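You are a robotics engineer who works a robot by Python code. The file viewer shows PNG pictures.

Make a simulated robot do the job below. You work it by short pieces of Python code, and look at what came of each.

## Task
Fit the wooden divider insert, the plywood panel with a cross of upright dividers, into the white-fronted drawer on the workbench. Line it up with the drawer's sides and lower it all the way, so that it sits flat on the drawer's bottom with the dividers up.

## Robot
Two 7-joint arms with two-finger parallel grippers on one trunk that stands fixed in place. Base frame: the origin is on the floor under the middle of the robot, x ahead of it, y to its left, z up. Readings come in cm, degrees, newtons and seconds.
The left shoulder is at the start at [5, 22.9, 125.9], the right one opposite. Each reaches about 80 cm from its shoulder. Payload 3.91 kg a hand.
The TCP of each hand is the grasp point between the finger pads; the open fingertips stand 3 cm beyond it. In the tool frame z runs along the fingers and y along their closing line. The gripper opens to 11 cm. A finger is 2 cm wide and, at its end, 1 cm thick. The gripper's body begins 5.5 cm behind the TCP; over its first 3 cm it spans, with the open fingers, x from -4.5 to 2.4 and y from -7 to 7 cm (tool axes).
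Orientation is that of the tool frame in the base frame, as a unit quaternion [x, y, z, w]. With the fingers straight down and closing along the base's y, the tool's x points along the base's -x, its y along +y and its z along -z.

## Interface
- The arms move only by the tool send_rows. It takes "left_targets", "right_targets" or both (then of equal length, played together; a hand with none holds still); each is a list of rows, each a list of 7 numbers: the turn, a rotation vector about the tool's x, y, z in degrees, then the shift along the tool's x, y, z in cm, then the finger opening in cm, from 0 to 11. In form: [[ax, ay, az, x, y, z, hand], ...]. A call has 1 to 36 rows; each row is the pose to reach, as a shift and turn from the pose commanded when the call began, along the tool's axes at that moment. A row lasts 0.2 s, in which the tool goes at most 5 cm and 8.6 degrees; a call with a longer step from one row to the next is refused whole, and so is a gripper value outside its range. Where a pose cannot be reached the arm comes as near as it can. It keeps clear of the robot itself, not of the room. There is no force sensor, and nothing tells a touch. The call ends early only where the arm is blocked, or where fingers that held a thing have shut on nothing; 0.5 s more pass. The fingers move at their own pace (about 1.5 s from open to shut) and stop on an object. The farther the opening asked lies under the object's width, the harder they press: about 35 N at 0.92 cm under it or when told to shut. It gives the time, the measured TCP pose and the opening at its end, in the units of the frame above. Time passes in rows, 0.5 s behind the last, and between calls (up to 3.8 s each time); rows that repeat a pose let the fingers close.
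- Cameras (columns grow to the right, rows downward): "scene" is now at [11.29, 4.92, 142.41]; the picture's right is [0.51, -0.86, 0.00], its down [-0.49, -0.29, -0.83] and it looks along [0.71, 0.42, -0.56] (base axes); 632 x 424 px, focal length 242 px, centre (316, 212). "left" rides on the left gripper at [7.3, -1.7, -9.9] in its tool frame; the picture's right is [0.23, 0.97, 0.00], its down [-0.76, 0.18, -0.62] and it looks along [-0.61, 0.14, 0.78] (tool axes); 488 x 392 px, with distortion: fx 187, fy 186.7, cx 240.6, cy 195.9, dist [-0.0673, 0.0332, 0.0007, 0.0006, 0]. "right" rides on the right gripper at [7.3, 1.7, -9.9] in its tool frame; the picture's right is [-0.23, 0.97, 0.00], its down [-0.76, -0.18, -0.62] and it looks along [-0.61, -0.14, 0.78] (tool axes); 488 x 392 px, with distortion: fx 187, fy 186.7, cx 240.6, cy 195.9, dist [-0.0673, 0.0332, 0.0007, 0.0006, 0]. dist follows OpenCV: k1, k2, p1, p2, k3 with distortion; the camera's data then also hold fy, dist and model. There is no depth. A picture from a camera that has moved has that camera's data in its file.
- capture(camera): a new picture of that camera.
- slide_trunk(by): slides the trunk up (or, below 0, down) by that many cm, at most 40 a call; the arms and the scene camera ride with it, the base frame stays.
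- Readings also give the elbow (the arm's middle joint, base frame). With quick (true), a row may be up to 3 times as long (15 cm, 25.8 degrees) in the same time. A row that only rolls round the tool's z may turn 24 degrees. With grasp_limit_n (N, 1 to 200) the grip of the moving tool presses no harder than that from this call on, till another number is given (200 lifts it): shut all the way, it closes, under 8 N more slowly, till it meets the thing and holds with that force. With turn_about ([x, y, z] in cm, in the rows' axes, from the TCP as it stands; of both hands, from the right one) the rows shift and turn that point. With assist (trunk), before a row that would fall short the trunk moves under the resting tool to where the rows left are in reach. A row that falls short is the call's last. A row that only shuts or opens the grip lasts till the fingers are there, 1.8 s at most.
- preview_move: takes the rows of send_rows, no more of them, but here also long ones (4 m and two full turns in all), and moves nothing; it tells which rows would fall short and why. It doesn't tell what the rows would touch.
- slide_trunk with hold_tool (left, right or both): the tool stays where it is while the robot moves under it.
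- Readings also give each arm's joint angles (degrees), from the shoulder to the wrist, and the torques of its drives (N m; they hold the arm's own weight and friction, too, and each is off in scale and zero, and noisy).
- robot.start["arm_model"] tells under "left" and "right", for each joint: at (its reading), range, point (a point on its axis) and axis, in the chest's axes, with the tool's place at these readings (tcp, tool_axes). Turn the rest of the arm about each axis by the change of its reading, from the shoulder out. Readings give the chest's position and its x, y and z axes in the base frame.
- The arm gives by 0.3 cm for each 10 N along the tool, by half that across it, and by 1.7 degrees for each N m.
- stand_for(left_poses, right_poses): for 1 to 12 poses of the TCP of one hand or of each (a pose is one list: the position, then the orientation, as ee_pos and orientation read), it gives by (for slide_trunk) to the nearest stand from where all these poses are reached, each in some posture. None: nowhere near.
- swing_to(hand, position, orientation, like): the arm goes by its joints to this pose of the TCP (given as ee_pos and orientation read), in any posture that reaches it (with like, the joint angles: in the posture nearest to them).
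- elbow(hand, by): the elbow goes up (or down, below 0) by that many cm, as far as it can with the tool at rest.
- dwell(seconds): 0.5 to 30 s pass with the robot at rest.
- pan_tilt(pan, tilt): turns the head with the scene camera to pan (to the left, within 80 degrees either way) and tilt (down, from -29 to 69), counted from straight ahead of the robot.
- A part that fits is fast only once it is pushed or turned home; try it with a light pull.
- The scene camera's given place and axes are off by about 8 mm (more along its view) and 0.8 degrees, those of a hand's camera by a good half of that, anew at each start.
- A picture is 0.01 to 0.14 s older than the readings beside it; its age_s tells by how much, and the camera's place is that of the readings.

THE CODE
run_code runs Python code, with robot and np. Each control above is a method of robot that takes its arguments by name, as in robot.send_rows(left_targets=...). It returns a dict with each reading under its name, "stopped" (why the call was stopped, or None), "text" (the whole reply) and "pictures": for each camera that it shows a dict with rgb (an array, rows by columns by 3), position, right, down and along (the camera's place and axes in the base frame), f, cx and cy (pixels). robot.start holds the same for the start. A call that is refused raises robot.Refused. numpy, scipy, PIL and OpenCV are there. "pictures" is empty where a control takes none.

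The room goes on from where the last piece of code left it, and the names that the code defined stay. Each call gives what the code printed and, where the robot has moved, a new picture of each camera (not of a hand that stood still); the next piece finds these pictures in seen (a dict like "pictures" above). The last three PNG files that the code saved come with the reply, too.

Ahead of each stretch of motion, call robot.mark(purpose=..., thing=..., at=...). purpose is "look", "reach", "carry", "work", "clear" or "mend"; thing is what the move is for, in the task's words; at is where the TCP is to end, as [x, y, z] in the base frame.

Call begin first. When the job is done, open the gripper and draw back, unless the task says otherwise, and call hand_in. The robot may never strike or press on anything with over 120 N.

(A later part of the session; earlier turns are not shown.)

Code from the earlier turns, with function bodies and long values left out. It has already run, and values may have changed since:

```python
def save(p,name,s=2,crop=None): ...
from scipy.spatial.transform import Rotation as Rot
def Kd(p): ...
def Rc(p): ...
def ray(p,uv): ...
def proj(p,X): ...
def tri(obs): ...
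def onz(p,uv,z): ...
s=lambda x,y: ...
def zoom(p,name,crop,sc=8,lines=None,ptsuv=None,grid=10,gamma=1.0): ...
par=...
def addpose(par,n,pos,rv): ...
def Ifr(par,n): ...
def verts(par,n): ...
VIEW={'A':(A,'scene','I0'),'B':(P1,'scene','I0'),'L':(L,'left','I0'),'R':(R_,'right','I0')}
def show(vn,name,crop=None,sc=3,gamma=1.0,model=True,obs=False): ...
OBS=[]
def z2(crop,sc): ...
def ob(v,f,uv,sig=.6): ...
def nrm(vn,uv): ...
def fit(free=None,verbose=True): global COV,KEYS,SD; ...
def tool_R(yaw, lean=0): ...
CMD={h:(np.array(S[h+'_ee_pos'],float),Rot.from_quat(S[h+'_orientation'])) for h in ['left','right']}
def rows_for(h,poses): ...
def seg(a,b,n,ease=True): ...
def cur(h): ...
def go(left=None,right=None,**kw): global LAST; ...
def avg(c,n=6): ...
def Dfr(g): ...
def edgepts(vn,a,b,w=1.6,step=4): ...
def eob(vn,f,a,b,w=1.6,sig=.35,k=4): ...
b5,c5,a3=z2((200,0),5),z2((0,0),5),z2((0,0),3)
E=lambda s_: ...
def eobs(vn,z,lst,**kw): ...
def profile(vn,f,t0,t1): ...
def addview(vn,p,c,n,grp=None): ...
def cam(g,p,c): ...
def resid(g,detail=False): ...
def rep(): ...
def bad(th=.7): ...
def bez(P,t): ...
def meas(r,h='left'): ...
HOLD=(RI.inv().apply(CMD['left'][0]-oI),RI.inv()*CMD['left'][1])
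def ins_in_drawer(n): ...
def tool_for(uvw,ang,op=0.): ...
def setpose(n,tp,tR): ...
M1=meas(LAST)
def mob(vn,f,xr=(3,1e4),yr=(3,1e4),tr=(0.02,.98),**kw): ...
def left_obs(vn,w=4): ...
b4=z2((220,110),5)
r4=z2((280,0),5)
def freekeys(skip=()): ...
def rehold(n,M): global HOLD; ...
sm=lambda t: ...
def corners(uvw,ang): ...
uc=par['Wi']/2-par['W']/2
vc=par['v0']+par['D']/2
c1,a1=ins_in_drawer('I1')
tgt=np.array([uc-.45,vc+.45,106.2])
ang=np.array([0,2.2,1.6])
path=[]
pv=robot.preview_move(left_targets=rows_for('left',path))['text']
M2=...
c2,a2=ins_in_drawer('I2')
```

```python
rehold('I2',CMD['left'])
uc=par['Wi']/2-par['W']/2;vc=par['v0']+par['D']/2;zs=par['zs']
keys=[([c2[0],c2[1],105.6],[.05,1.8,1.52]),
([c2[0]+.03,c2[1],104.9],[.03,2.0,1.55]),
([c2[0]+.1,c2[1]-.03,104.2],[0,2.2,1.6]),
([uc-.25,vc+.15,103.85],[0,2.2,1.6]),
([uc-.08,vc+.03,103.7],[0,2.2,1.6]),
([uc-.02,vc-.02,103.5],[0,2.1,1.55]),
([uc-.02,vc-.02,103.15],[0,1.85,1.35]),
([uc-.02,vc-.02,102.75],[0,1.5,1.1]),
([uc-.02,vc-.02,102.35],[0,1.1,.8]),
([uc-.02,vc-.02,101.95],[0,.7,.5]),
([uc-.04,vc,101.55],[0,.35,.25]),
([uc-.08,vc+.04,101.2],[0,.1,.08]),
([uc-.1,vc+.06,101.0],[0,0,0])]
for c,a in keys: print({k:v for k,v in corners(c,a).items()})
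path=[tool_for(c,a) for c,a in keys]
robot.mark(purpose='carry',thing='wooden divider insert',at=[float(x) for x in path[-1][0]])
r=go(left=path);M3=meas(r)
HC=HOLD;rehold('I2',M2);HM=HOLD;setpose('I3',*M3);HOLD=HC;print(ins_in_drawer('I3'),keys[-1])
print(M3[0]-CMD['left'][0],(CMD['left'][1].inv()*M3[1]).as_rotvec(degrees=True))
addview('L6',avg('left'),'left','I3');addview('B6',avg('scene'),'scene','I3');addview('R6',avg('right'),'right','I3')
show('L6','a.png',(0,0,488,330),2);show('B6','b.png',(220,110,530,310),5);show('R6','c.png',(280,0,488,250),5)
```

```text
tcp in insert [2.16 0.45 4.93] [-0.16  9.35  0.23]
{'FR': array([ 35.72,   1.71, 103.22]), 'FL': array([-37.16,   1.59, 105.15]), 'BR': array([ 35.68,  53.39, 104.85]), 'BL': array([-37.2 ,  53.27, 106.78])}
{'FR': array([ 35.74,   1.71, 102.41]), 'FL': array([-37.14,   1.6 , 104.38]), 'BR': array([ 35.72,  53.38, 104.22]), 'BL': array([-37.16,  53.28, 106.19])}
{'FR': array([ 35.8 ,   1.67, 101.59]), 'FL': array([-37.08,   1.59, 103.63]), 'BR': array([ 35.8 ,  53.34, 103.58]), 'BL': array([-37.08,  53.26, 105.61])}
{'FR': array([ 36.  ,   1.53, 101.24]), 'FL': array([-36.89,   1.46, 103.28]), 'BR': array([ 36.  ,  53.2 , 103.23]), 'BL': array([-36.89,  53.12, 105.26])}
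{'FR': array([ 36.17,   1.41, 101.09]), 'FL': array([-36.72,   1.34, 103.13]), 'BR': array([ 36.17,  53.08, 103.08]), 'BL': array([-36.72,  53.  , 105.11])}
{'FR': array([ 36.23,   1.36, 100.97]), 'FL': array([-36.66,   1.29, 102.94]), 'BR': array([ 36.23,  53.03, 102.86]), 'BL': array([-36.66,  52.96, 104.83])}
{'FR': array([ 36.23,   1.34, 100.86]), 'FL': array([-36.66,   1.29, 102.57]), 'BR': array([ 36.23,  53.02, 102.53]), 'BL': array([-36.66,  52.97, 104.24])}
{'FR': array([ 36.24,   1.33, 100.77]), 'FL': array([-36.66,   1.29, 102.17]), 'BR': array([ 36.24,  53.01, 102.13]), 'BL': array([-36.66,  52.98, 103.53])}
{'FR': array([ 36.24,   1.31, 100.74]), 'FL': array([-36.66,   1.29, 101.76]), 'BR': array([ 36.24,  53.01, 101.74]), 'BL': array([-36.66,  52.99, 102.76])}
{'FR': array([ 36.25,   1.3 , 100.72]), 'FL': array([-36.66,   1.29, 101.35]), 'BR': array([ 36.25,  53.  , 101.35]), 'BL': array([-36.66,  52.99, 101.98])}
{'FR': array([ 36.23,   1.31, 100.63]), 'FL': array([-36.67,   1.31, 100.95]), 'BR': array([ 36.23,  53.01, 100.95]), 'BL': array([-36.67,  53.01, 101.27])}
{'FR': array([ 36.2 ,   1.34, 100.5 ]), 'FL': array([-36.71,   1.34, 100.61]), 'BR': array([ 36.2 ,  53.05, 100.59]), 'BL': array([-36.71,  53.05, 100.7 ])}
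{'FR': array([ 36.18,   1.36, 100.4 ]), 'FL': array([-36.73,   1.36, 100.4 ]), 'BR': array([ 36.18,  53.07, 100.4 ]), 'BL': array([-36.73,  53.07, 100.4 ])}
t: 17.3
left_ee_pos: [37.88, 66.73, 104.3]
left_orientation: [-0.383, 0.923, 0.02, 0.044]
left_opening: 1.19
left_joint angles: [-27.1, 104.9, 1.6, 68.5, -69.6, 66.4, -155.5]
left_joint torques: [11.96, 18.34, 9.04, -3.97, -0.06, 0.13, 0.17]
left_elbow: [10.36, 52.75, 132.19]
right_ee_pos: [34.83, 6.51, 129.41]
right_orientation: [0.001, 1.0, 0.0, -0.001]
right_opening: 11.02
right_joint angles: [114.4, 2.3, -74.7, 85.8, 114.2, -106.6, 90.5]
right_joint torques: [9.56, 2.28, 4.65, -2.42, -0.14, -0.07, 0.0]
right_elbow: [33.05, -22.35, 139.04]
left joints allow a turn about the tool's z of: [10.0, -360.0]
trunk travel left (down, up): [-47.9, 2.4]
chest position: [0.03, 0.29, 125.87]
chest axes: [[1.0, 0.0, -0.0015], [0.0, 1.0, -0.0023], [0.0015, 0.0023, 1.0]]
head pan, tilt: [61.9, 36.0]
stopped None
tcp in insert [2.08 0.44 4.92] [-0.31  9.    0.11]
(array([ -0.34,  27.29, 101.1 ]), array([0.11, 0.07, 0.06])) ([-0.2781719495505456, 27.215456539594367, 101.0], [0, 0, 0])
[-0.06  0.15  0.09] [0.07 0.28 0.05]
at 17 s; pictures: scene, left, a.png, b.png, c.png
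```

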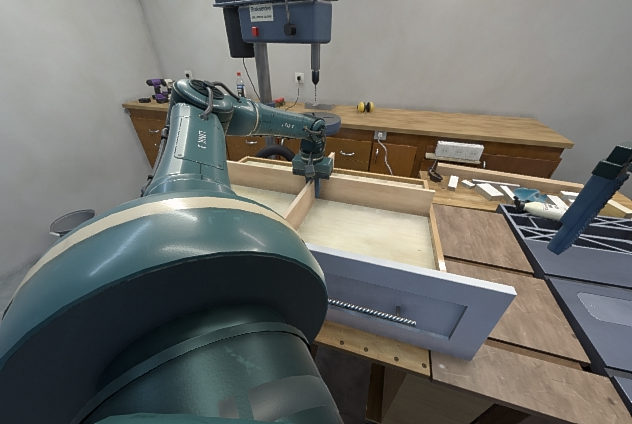

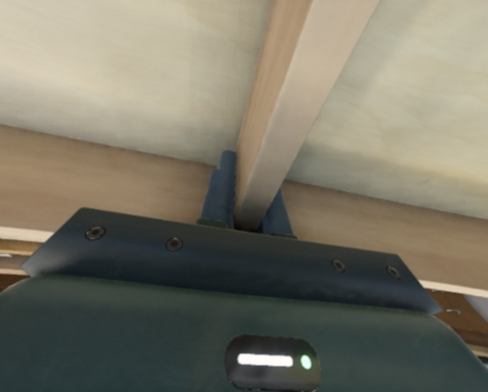

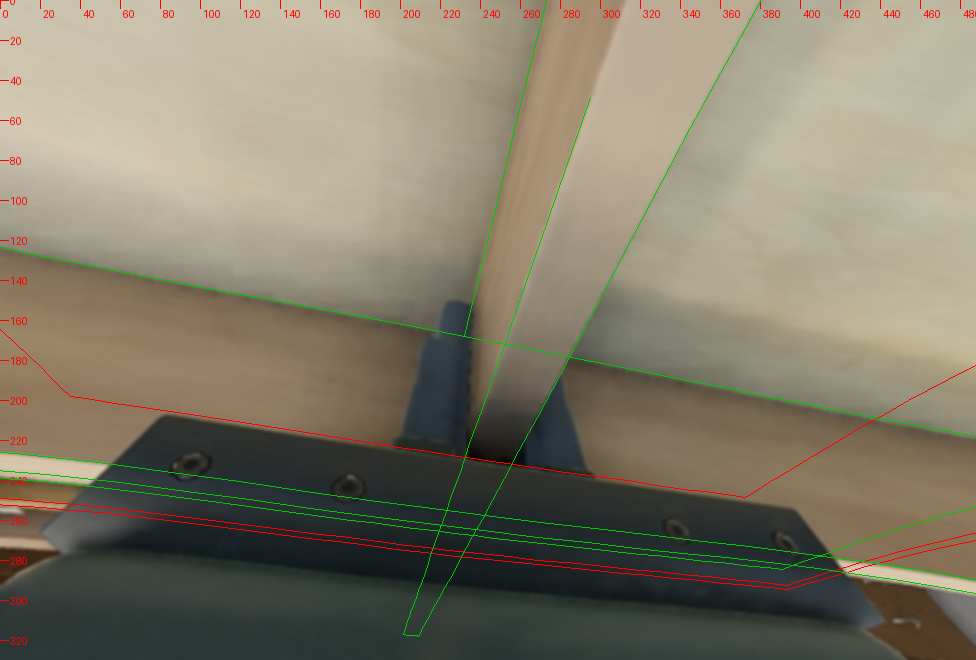

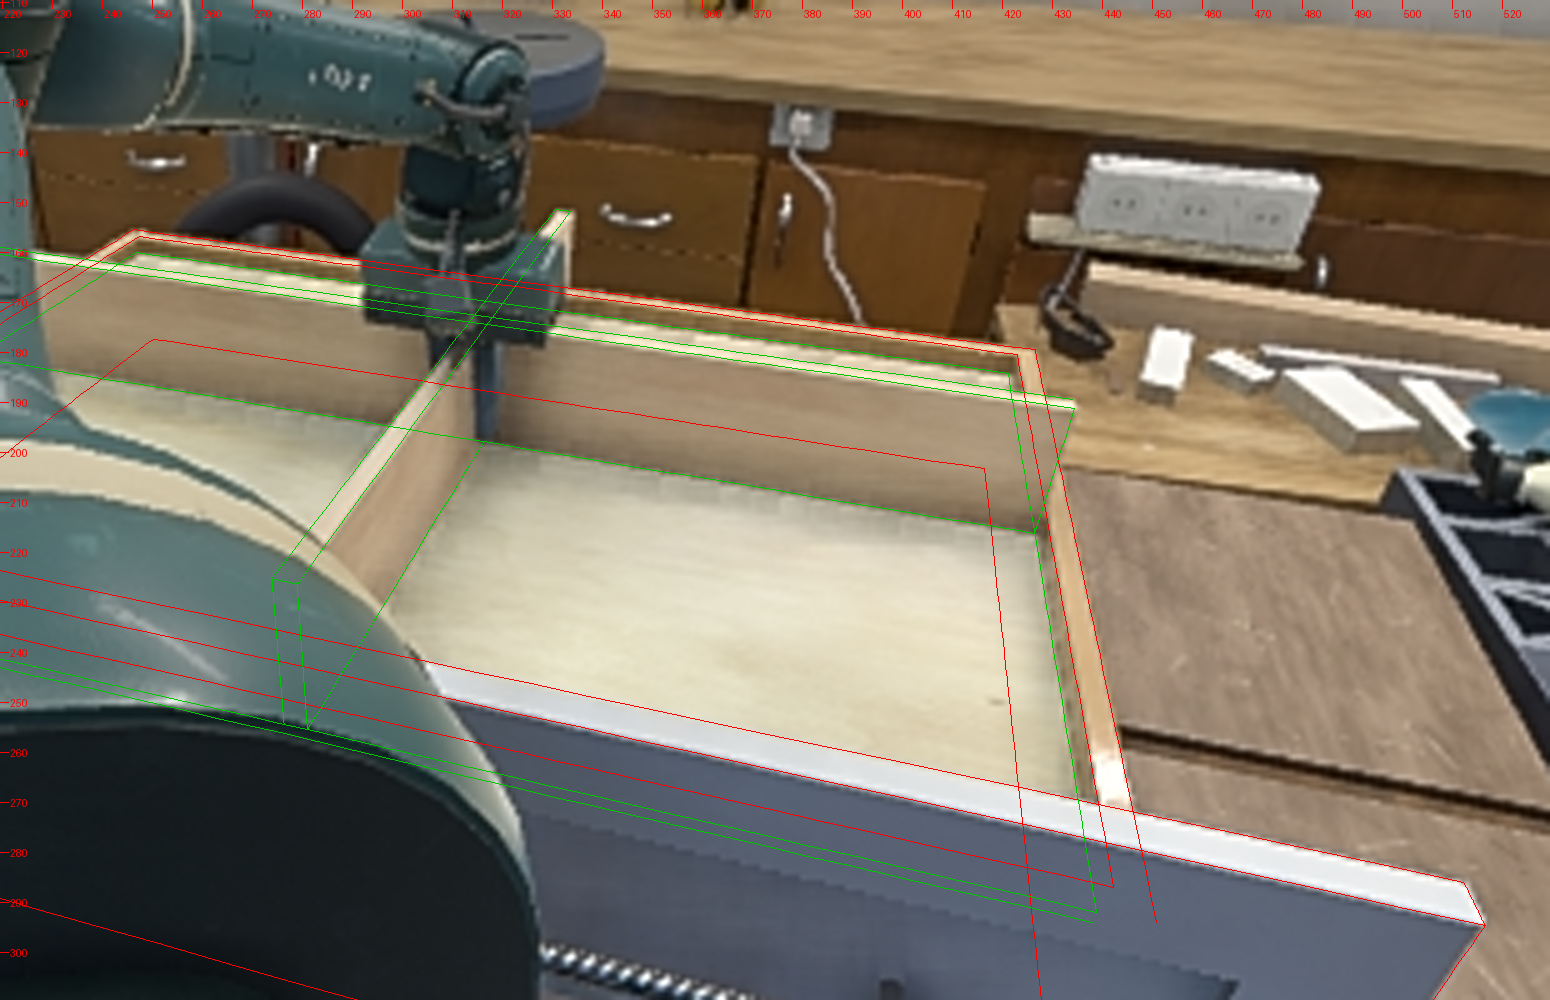

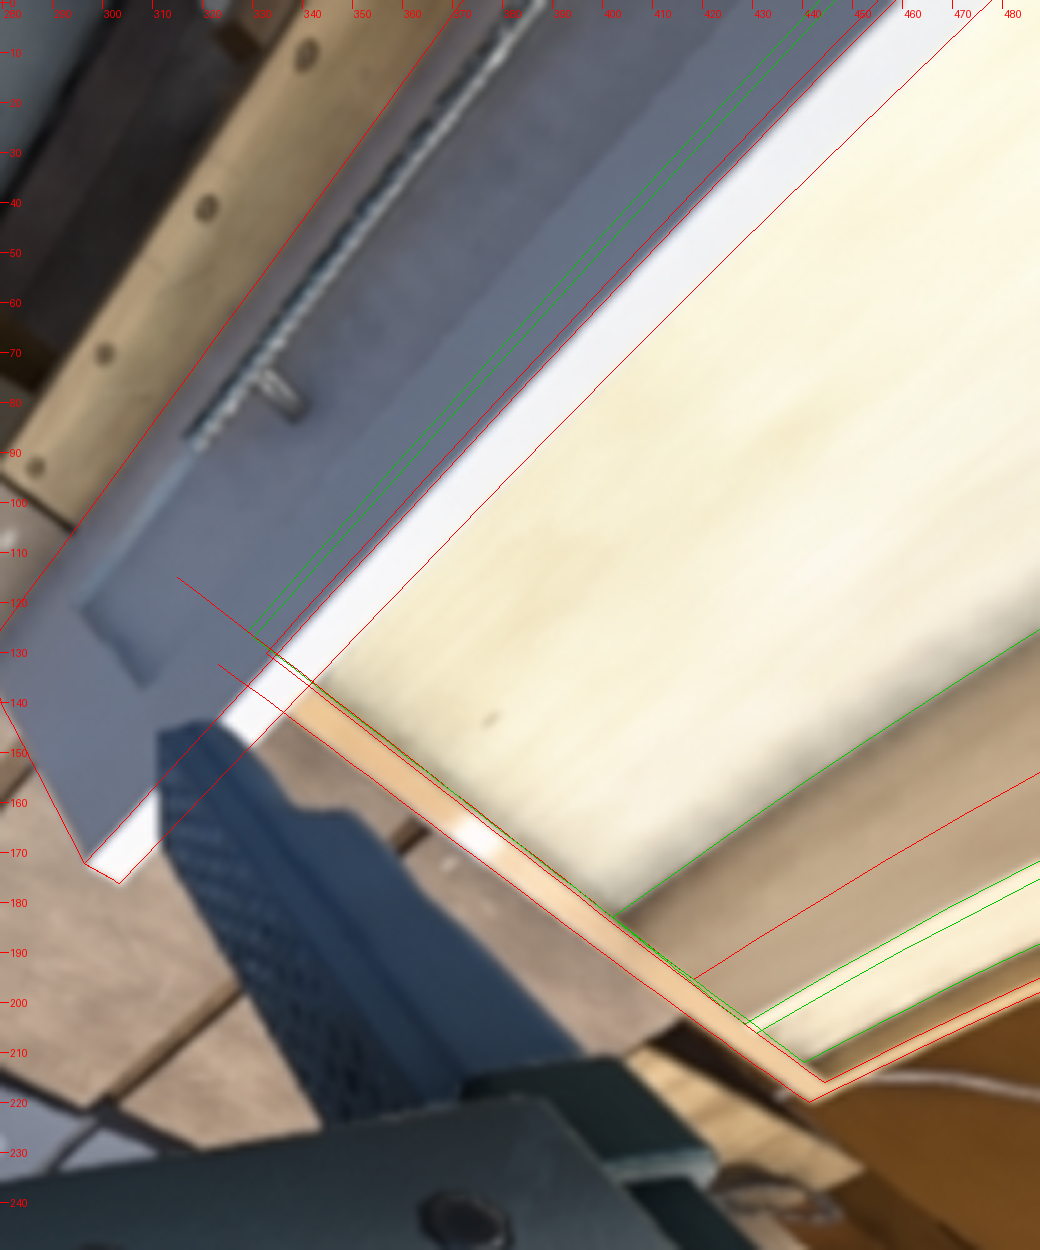

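```python
Tend=tool_for([uc-.16,vc+.1,92.9],[0,0,0])
path=seg(cur('left'),Tend,12)
robot.mark(purpose='carry',thing='wooden divider insert',at=[float(x) for x in Tend[0]])
r=go(left=path);M4=meas(r)
HOLD=HM;setpose('I4',*M4);HOLD=HC;print(ins_in_drawer('I4'))
print(M4[0]-CMD['left'][0],(CMD['left'][1].inv()*M4[1]).as_rotvec(degrees=True))
addview('L7',avg('left'),'left','I4');addview('B7',avg('scene'),'scene','I4');addview('R7',avg('right'),'right','I4')
show('L7','a.png',(0,0,488,330),2);show('B7','b.png',(220,110,530,310),5);show('R7','c.png',(280,0,488,250),5)
```

```text
t: 20.6
left_ee_pos: [37.56, 66.27, 96.16]
left_orientation: [-0.383, 0.922, 0.019, 0.045]
left_opening: 1.19
left_joint angles: [-50.3, 105.7, 10.3, 66.3, -63.3, 53.2, -157.0]
left_joint torques: [12.98, 14.25, 8.84, -5.41, -0.05, -0.48, 0.17]
left_elbow: [12.91, 52.57, 130.05]
right_ee_pos: [34.77, 6.47, 129.42]
right_orientation: [0.001, 1.0, 0.0, 0.0]
right_opening: 11.02
right_joint angles: [114.4, 2.3, -74.7, 85.8, 114.2, -106.6, 90.5]
right_joint torques: [9.55, 2.54, 4.79, -2.34, -0.16, -0.05, -0.01]
right_elbow: [33.05, -22.35, 139.04]
left joints allow a turn about the tool's z of: [10.0, -360.0]
trunk travel left (down, up): [-47.9, 2.4]
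chest position: [-0.03, 0.26, 125.87]
chest axes: [[1.0, 0.0, -0.0009], [0.0, 1.0, -0.002], [0.0009, 0.002, 1.0]]
head pan, tilt: [61.9, 36.0]
stopped None
(array([-0.23, 27.24, 92.93]), array([ 0.14,  0.14, -0.09]))
[-0.01 -0.03  0.04] [0.22 0.21 0.  ]
at 21 s; pictures: scene, left, a.png, b.png, c.png
```

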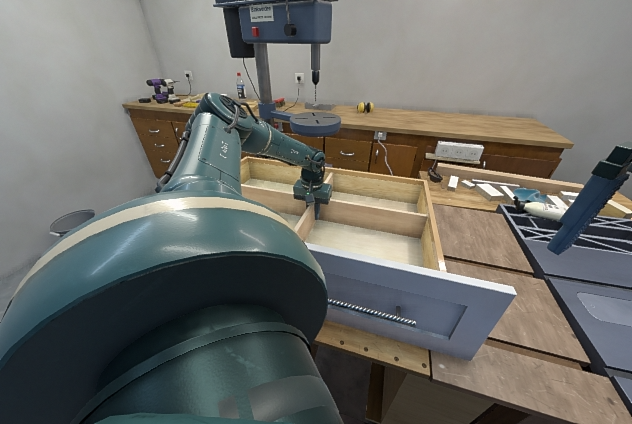

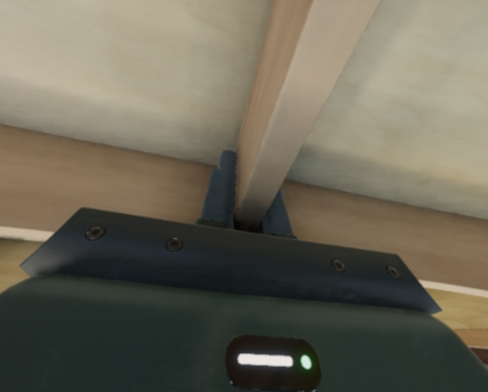

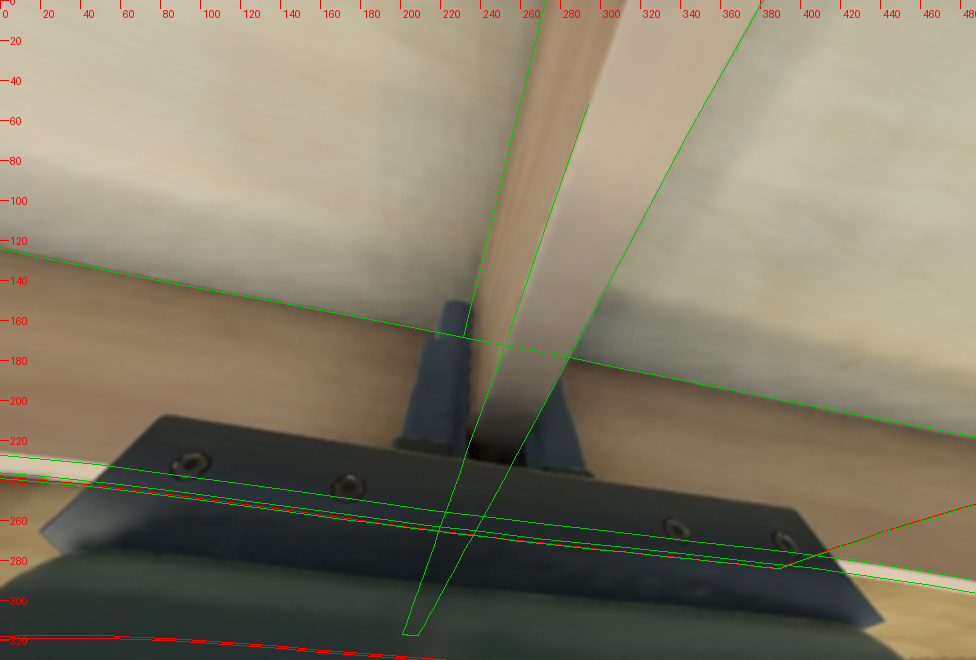

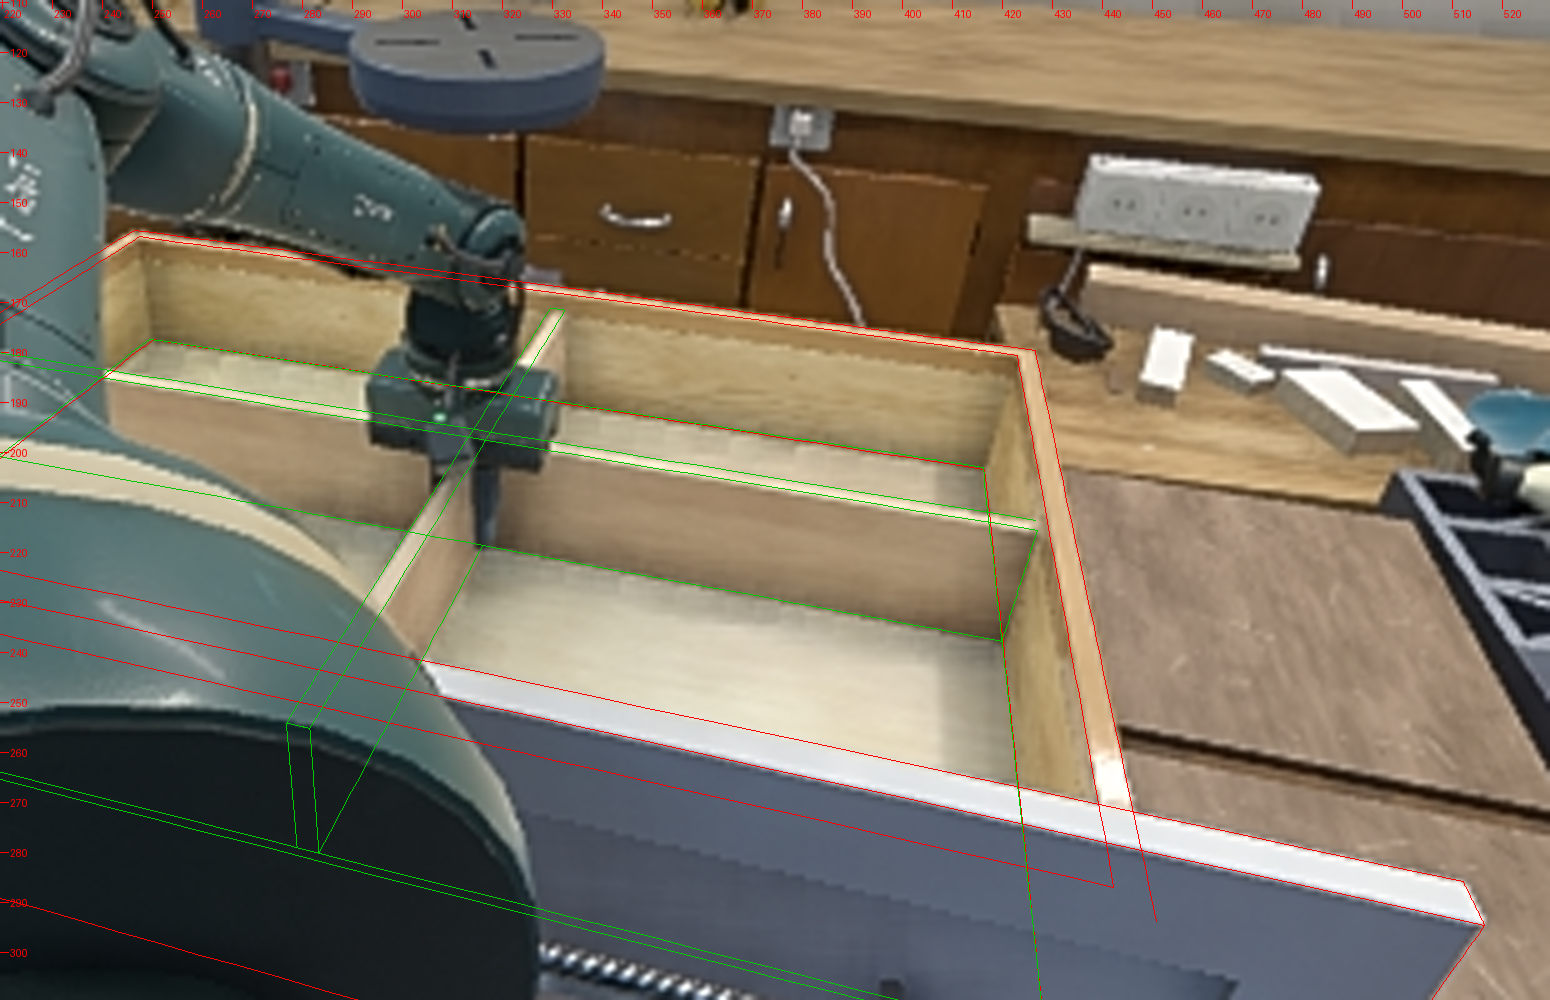

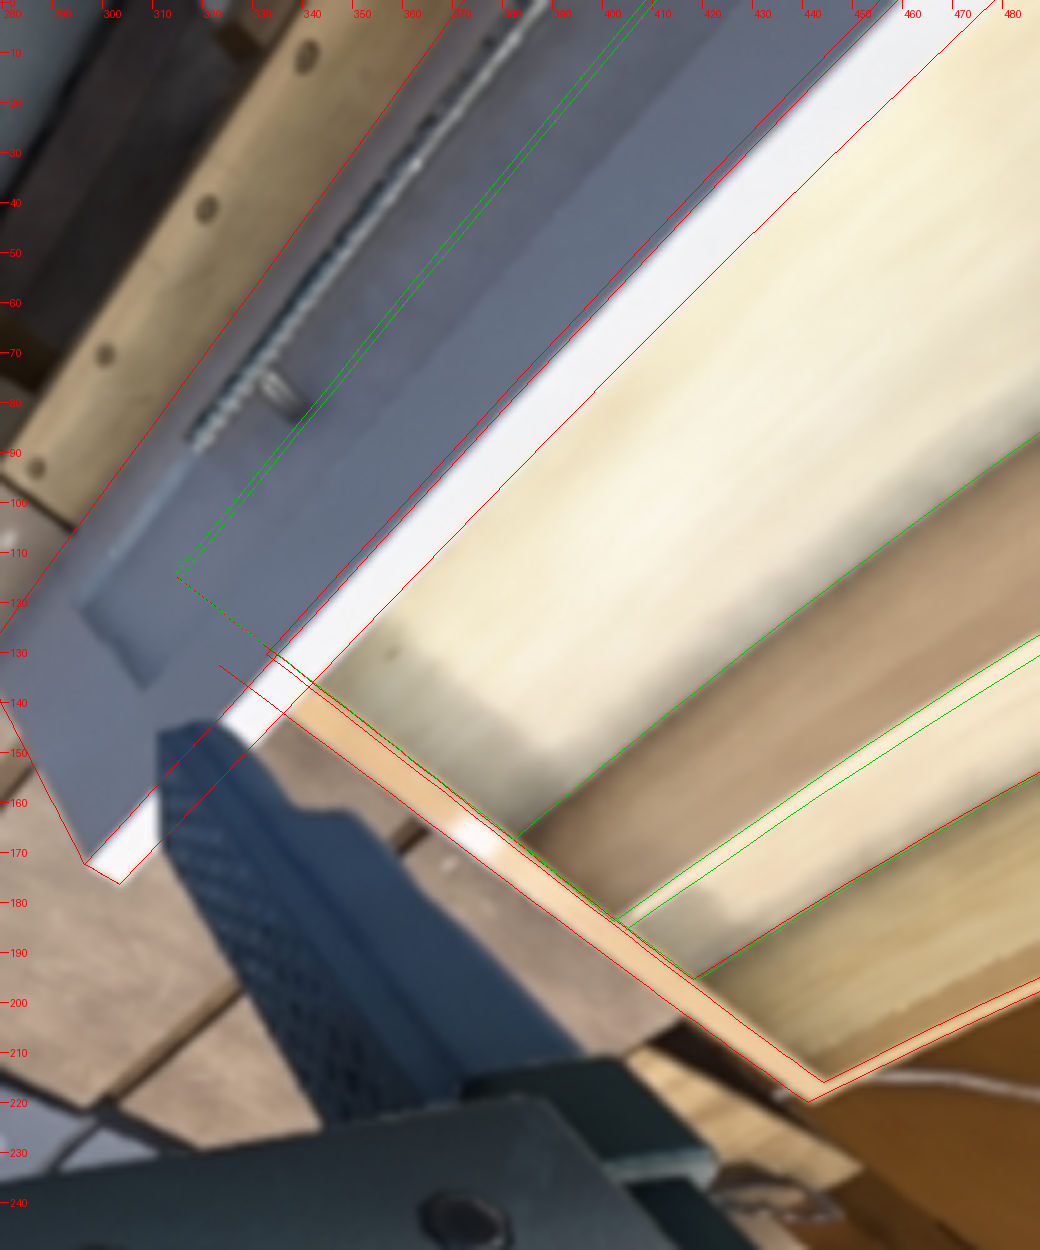

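```python
Tend=tool_for([uc-.16,vc+.1,91.6],[0,0,0])
path=seg(cur('left'),Tend,5)
robot.mark(purpose='carry',thing='wooden divider insert',at=[float(x) for x in Tend[0]])
r=go(left=path);M5=meas(r)
HOLD=HM;setpose('I5',*M5);HOLD=HC;print(ins_in_drawer('I5'))
print(M5[0]-CMD['left'][0],(CMD['left'][1].inv()*M5[1]).as_rotvec(degrees=True))
addview('L8',avg('left'),'left','I5');addview('B8',avg('scene'),'scene','I5');addview('R8',avg('right'),'right','I5')
show('L8','a.png',(0,0,488,330),2);show('B8','b.png',(220,110,530,310),5);show('R8','c.png',(280,0,488,250),5)
```

```text
t: 21.8
left_ee_pos: [37.55, 66.1, 95.75]
left_orientation: [-0.383, 0.922, 0.019, 0.046]
left_opening: 1.19
left_joint angles: [-53.0, 106.3, 11.6, 65.3, -61.8, 52.4, -157.9]
left_joint torques: [7.86, 9.77, 6.16, -1.67, 0.7, -0.95, 0.13]
left_elbow: [13.5, 52.96, 129.79]
right_ee_pos: [34.68, 6.45, 129.41]
right_orientation: [0.001, 1.0, 0.0, 0.001]
right_opening: 11.02
right_joint angles: [114.3, 2.3, -74.7, 85.9, 114.1, -106.5, 90.5]
right_joint torques: [9.27, 2.67, 4.67, -2.44, -0.14, -0.06, 0.01]
right_elbow: [33.05, -22.35, 139.04]
left joints allow a turn about the tool's z of: [10.0, -360.0]
trunk travel left (down, up): [-47.9, 2.4]
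chest position: [0.03, 0.03, 125.95]
chest axes: [[1.0, 0.0, 0.0007], [0.0, 1.0, -0.0002], [-0.0007, 0.0002, 1.0]]
head pan, tilt: [61.9, 36.0]
stopped None
(array([-0.11, 27.15, 92.52]), array([ 0.13,  0.24, -0.14]))
[ 0.04 -0.15  0.93] [ 0.26  0.11 -0.  ]
at 22 s; pictures: scene, left, a.png, b.png, c.png
```

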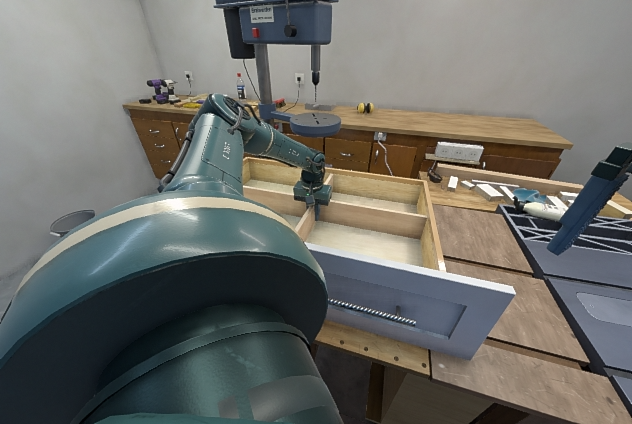

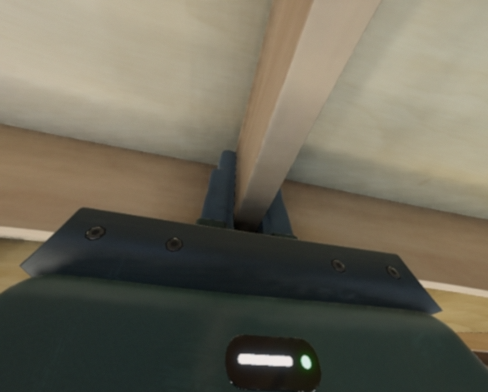

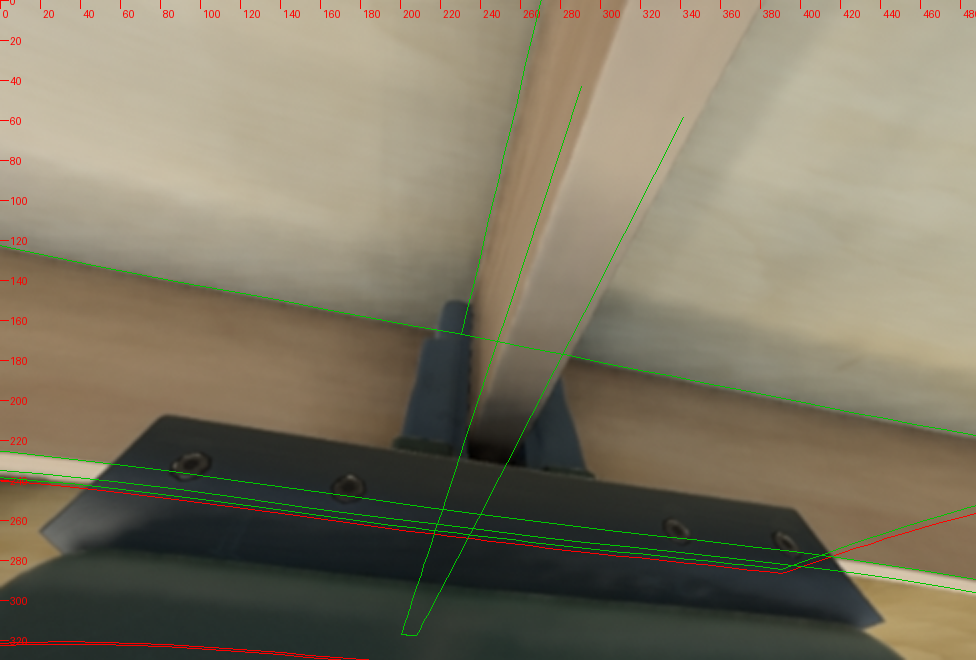

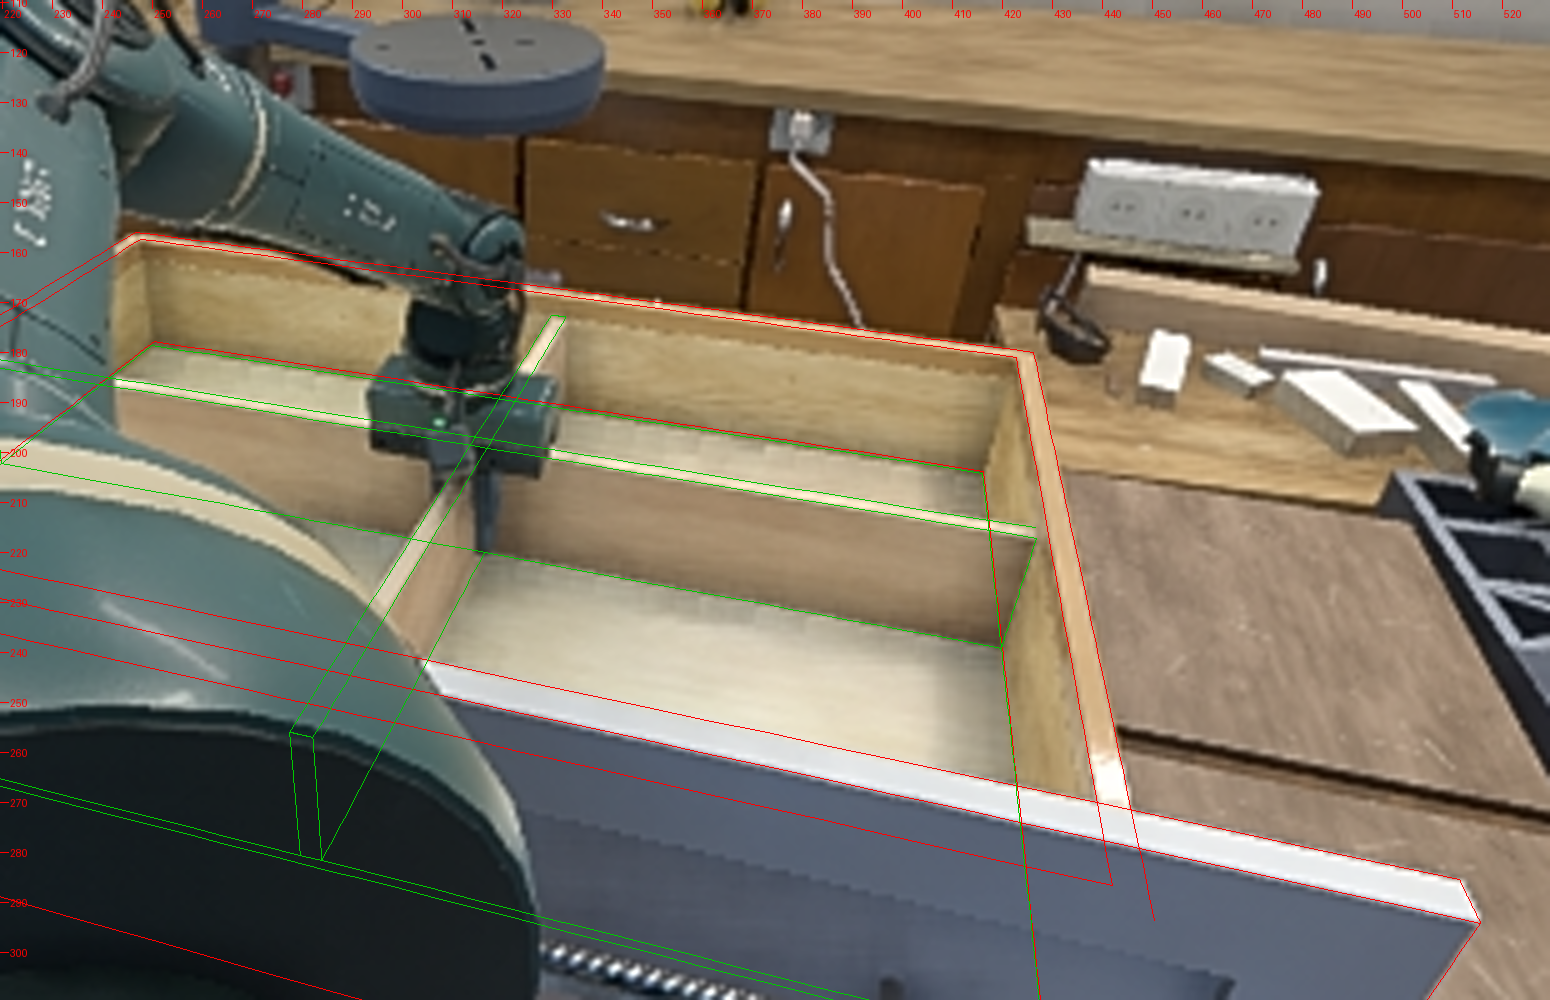

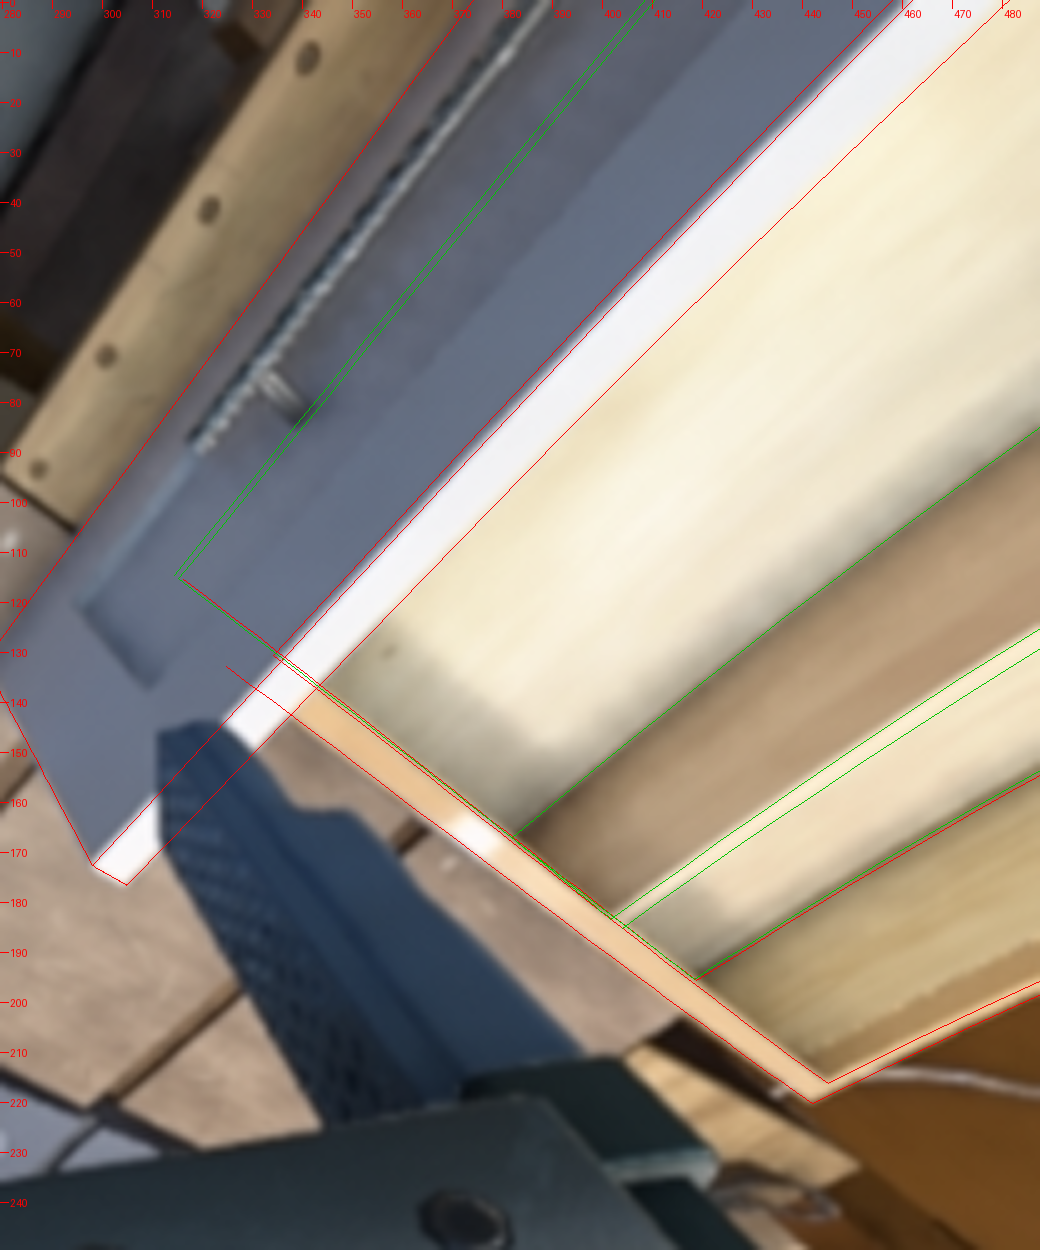

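```python
p0=M5[0]+[0,0,-.1];R0=CMD['left'][1];zt=R0.apply([0,0,1])
pe=np.array([29.5,55,130.]);n=12
path=[(p0,R0,1.19),(p0,R0,5.)]
path=[(p0,R0,5.),(p0,R0,5.)]
for i in range(1,n+1):
    t=sm(i/n);path.append((bez([p0,p0-zt*12,p0-zt*24,pe],t),R0,5.))
pv=robot.preview_move(left_targets=rows_for('left',path))['text'];print(pv)
robot.mark(purpose='clear',thing='wooden divider insert',at=[float(x) for x in pe])
r=go(left=path[:2])
if r['left_opening']>3 and 'every row is in reach' in pv:
    r=go(left=path[2:])
    addview('L9',avg('left'),'left','I5');addview('B9',avg('scene'),'scene','I5');addview('R9',avg('right'),'right','I5')
    show('L9','a.png',(0,0,488,280),3);show('B9','b.png',(190,110,530,310),4);show('L9','c.png',(0,0,488,280),3,model=False)
```

```text
every row is in reach
t: 23.4
left_ee_pos: [37.58, 66.09, 95.54]
left_orientation: [-0.385, 0.922, 0.021, 0.047]
left_opening: 5.03
left_joint angles: [-52.3, 106.3, 10.9, 66.1, -62.7, 51.9, -156.8]
left_joint torques: [7.4, 7.78, 4.16, -2.69, 0.01, -0.02, -0.07]
left_elbow: [13.44, 52.45, 129.92]
right_ee_pos: [34.7, 6.42, 129.55]
right_orientation: [0.001, 1.0, 0.0, 0.0]
right_opening: 11.02
right_joint angles: [114.4, 2.3, -74.7, 85.9, 114.2, -106.6, 90.5]
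right_joint torques: [9.47, 2.61, 4.7, -2.36, -0.14, -0.07, 0.02]
right_elbow: [33.05, -22.35, 139.04]
left joints allow a turn about the tool's z of: [10.0, -360.0]
trunk travel left (down, up): [-47.9, 2.4]
chest position: [0.05, -0.03, 125.89]
chest axes: [[1.0, 0.0, -0.0001], [0.0, 1.0, -0.0001], [0.0001, 0.0001, 1.0]]
head pan, tilt: [61.9, 36.0]
stopped None
t: 26.2
left_ee_pos: [29.37, 54.87, 129.89]
left_orientation: [-0.384, 0.922, 0.024, 0.048]
left_opening: 5.03
left_joint angles: [22.9, 130.7, -19.5, 93.7, -56.1, 90.8, -144.5]
left_joint torques: [2.93, 9.82, 5.69, -3.82, 0.11, -0.02, -0.09]
left_elbow: [-0.94, 46.55, 144.56]
right_ee_pos: [34.7, 6.4, 129.56]
right_orientation: [0.001, 1.0, 0.0, 0.0]
right_opening: 11.02
right_joint angles: [114.4, 2.3, -74.7, 85.7, 114.2, -106.7, 90.4]
right_joint torques: [9.52, 2.68, 4.74, -2.27, -0.15, -0.04, 0.0]
right_elbow: [33.07, -22.03, 139.03]
left joints allow a turn about the tool's z of: [30.0, -330.0]
trunk travel left (down, up): [-47.9, 2.4]
chest position: [-0.09, -0.07, 125.74]
chest axes: [[1.0, 0.0, -0.0001], [0.0, 1.0, 0.0001], [0.0001, -0.0001, 1.0]]
head pan, tilt: [61.9, 36.0]
stopped None
at 26 s; pictures: scene, left, a.png, b.png, c.png
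```

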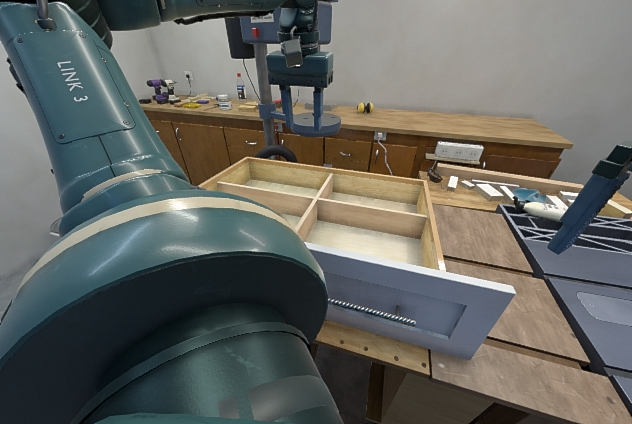

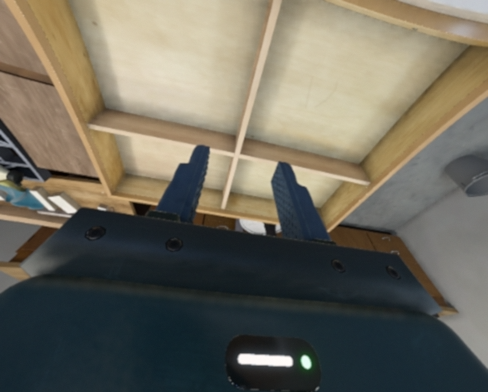

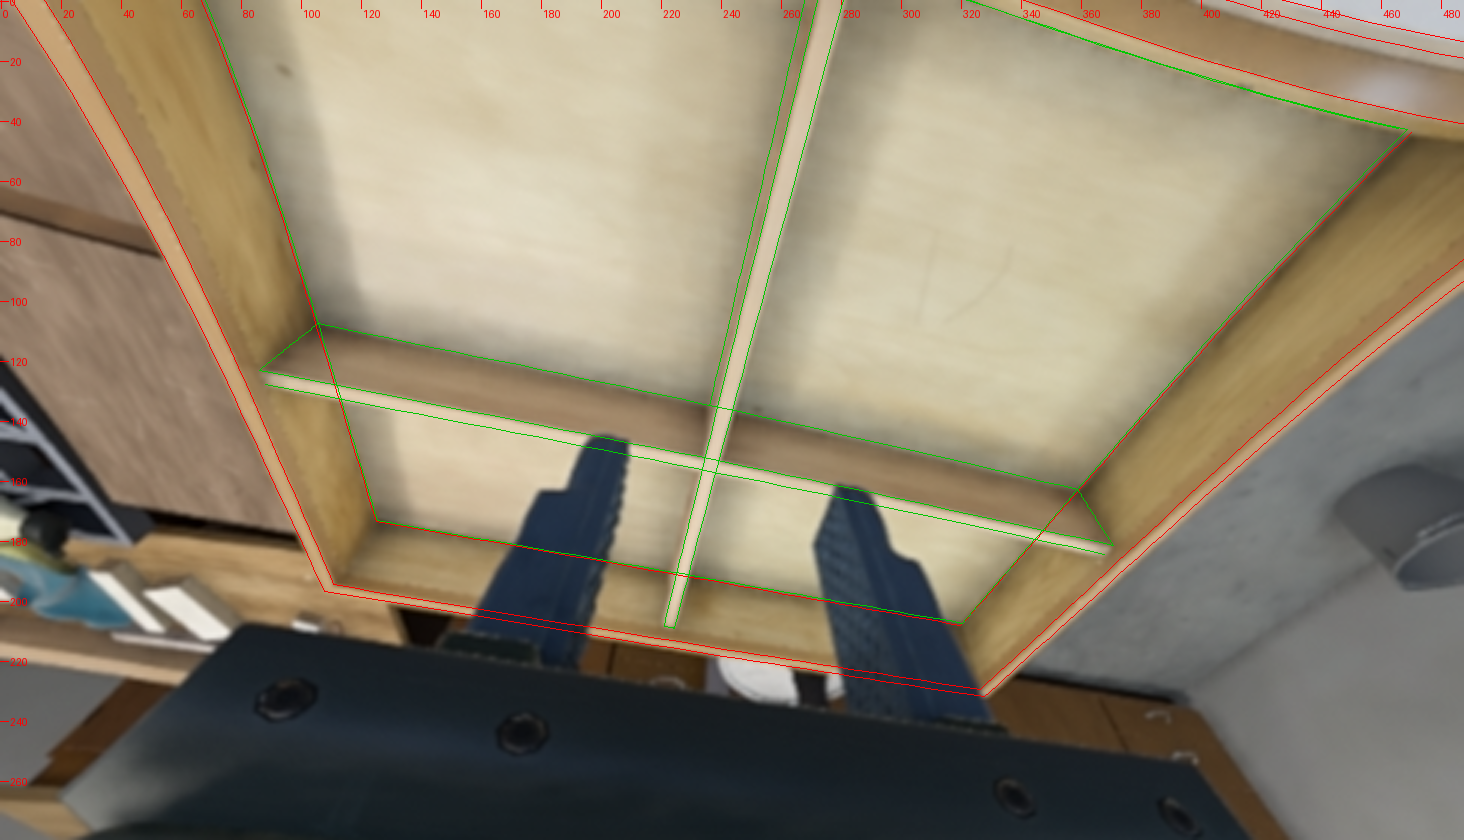

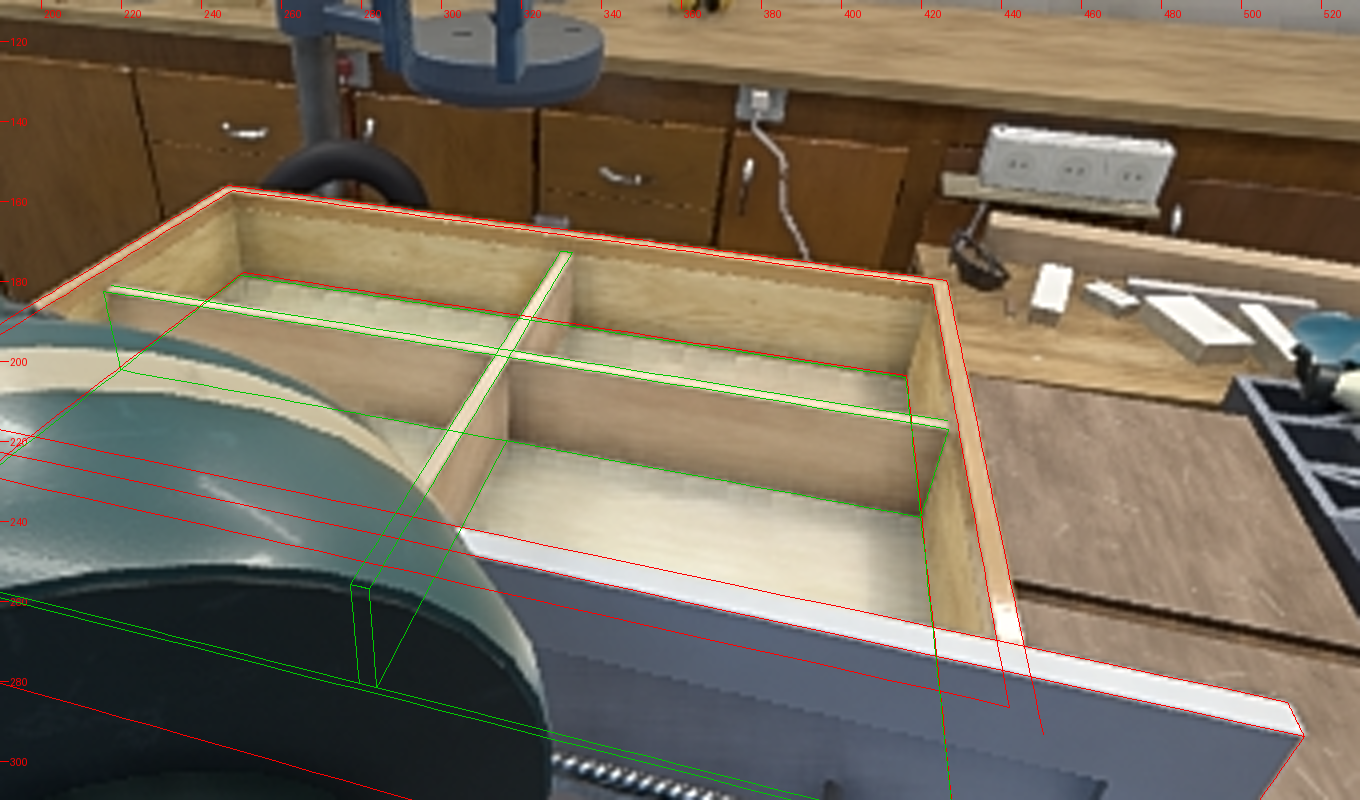

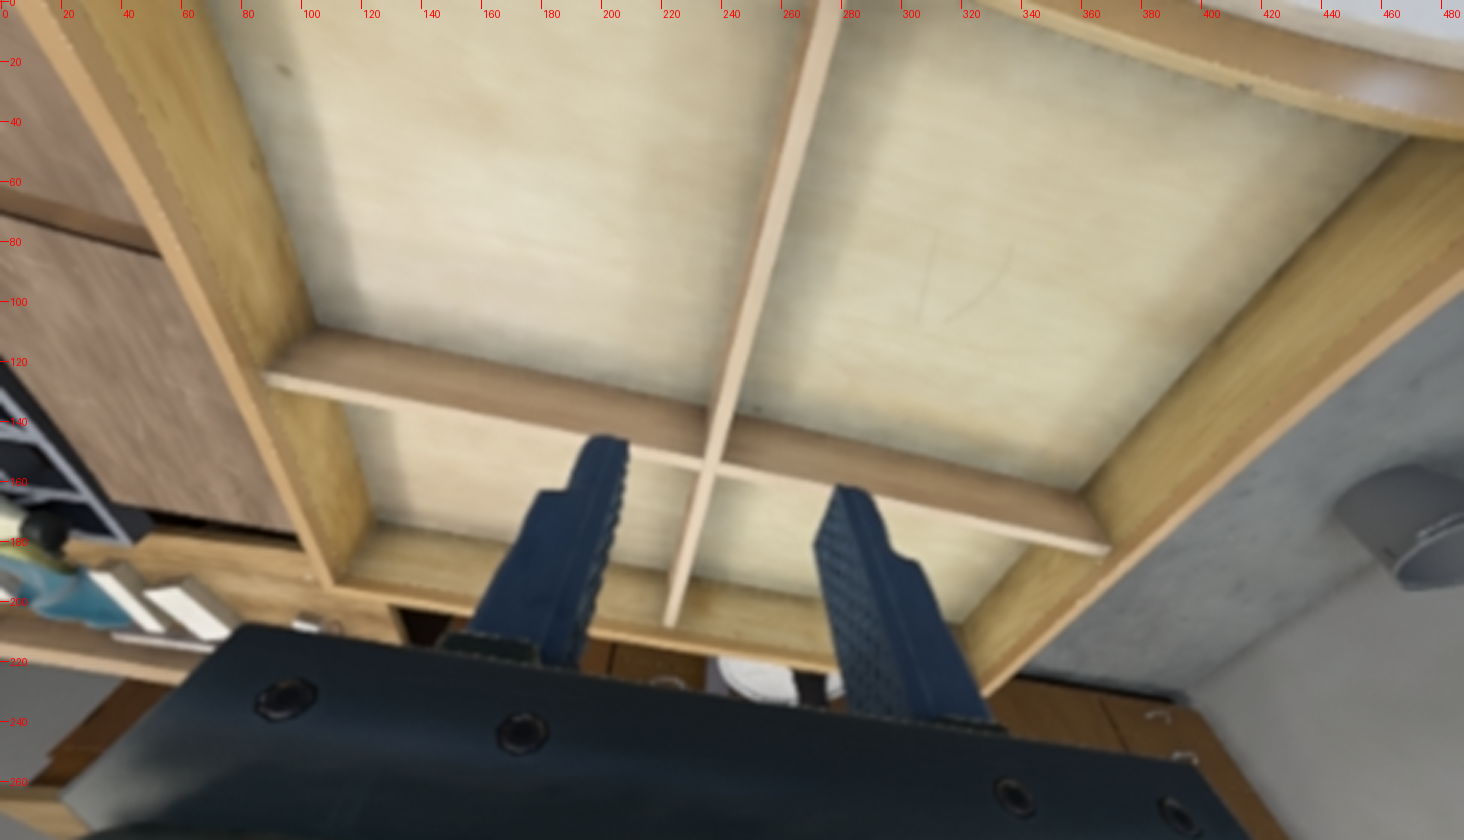

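Request:
hand_in()

```text
Handed in.
```

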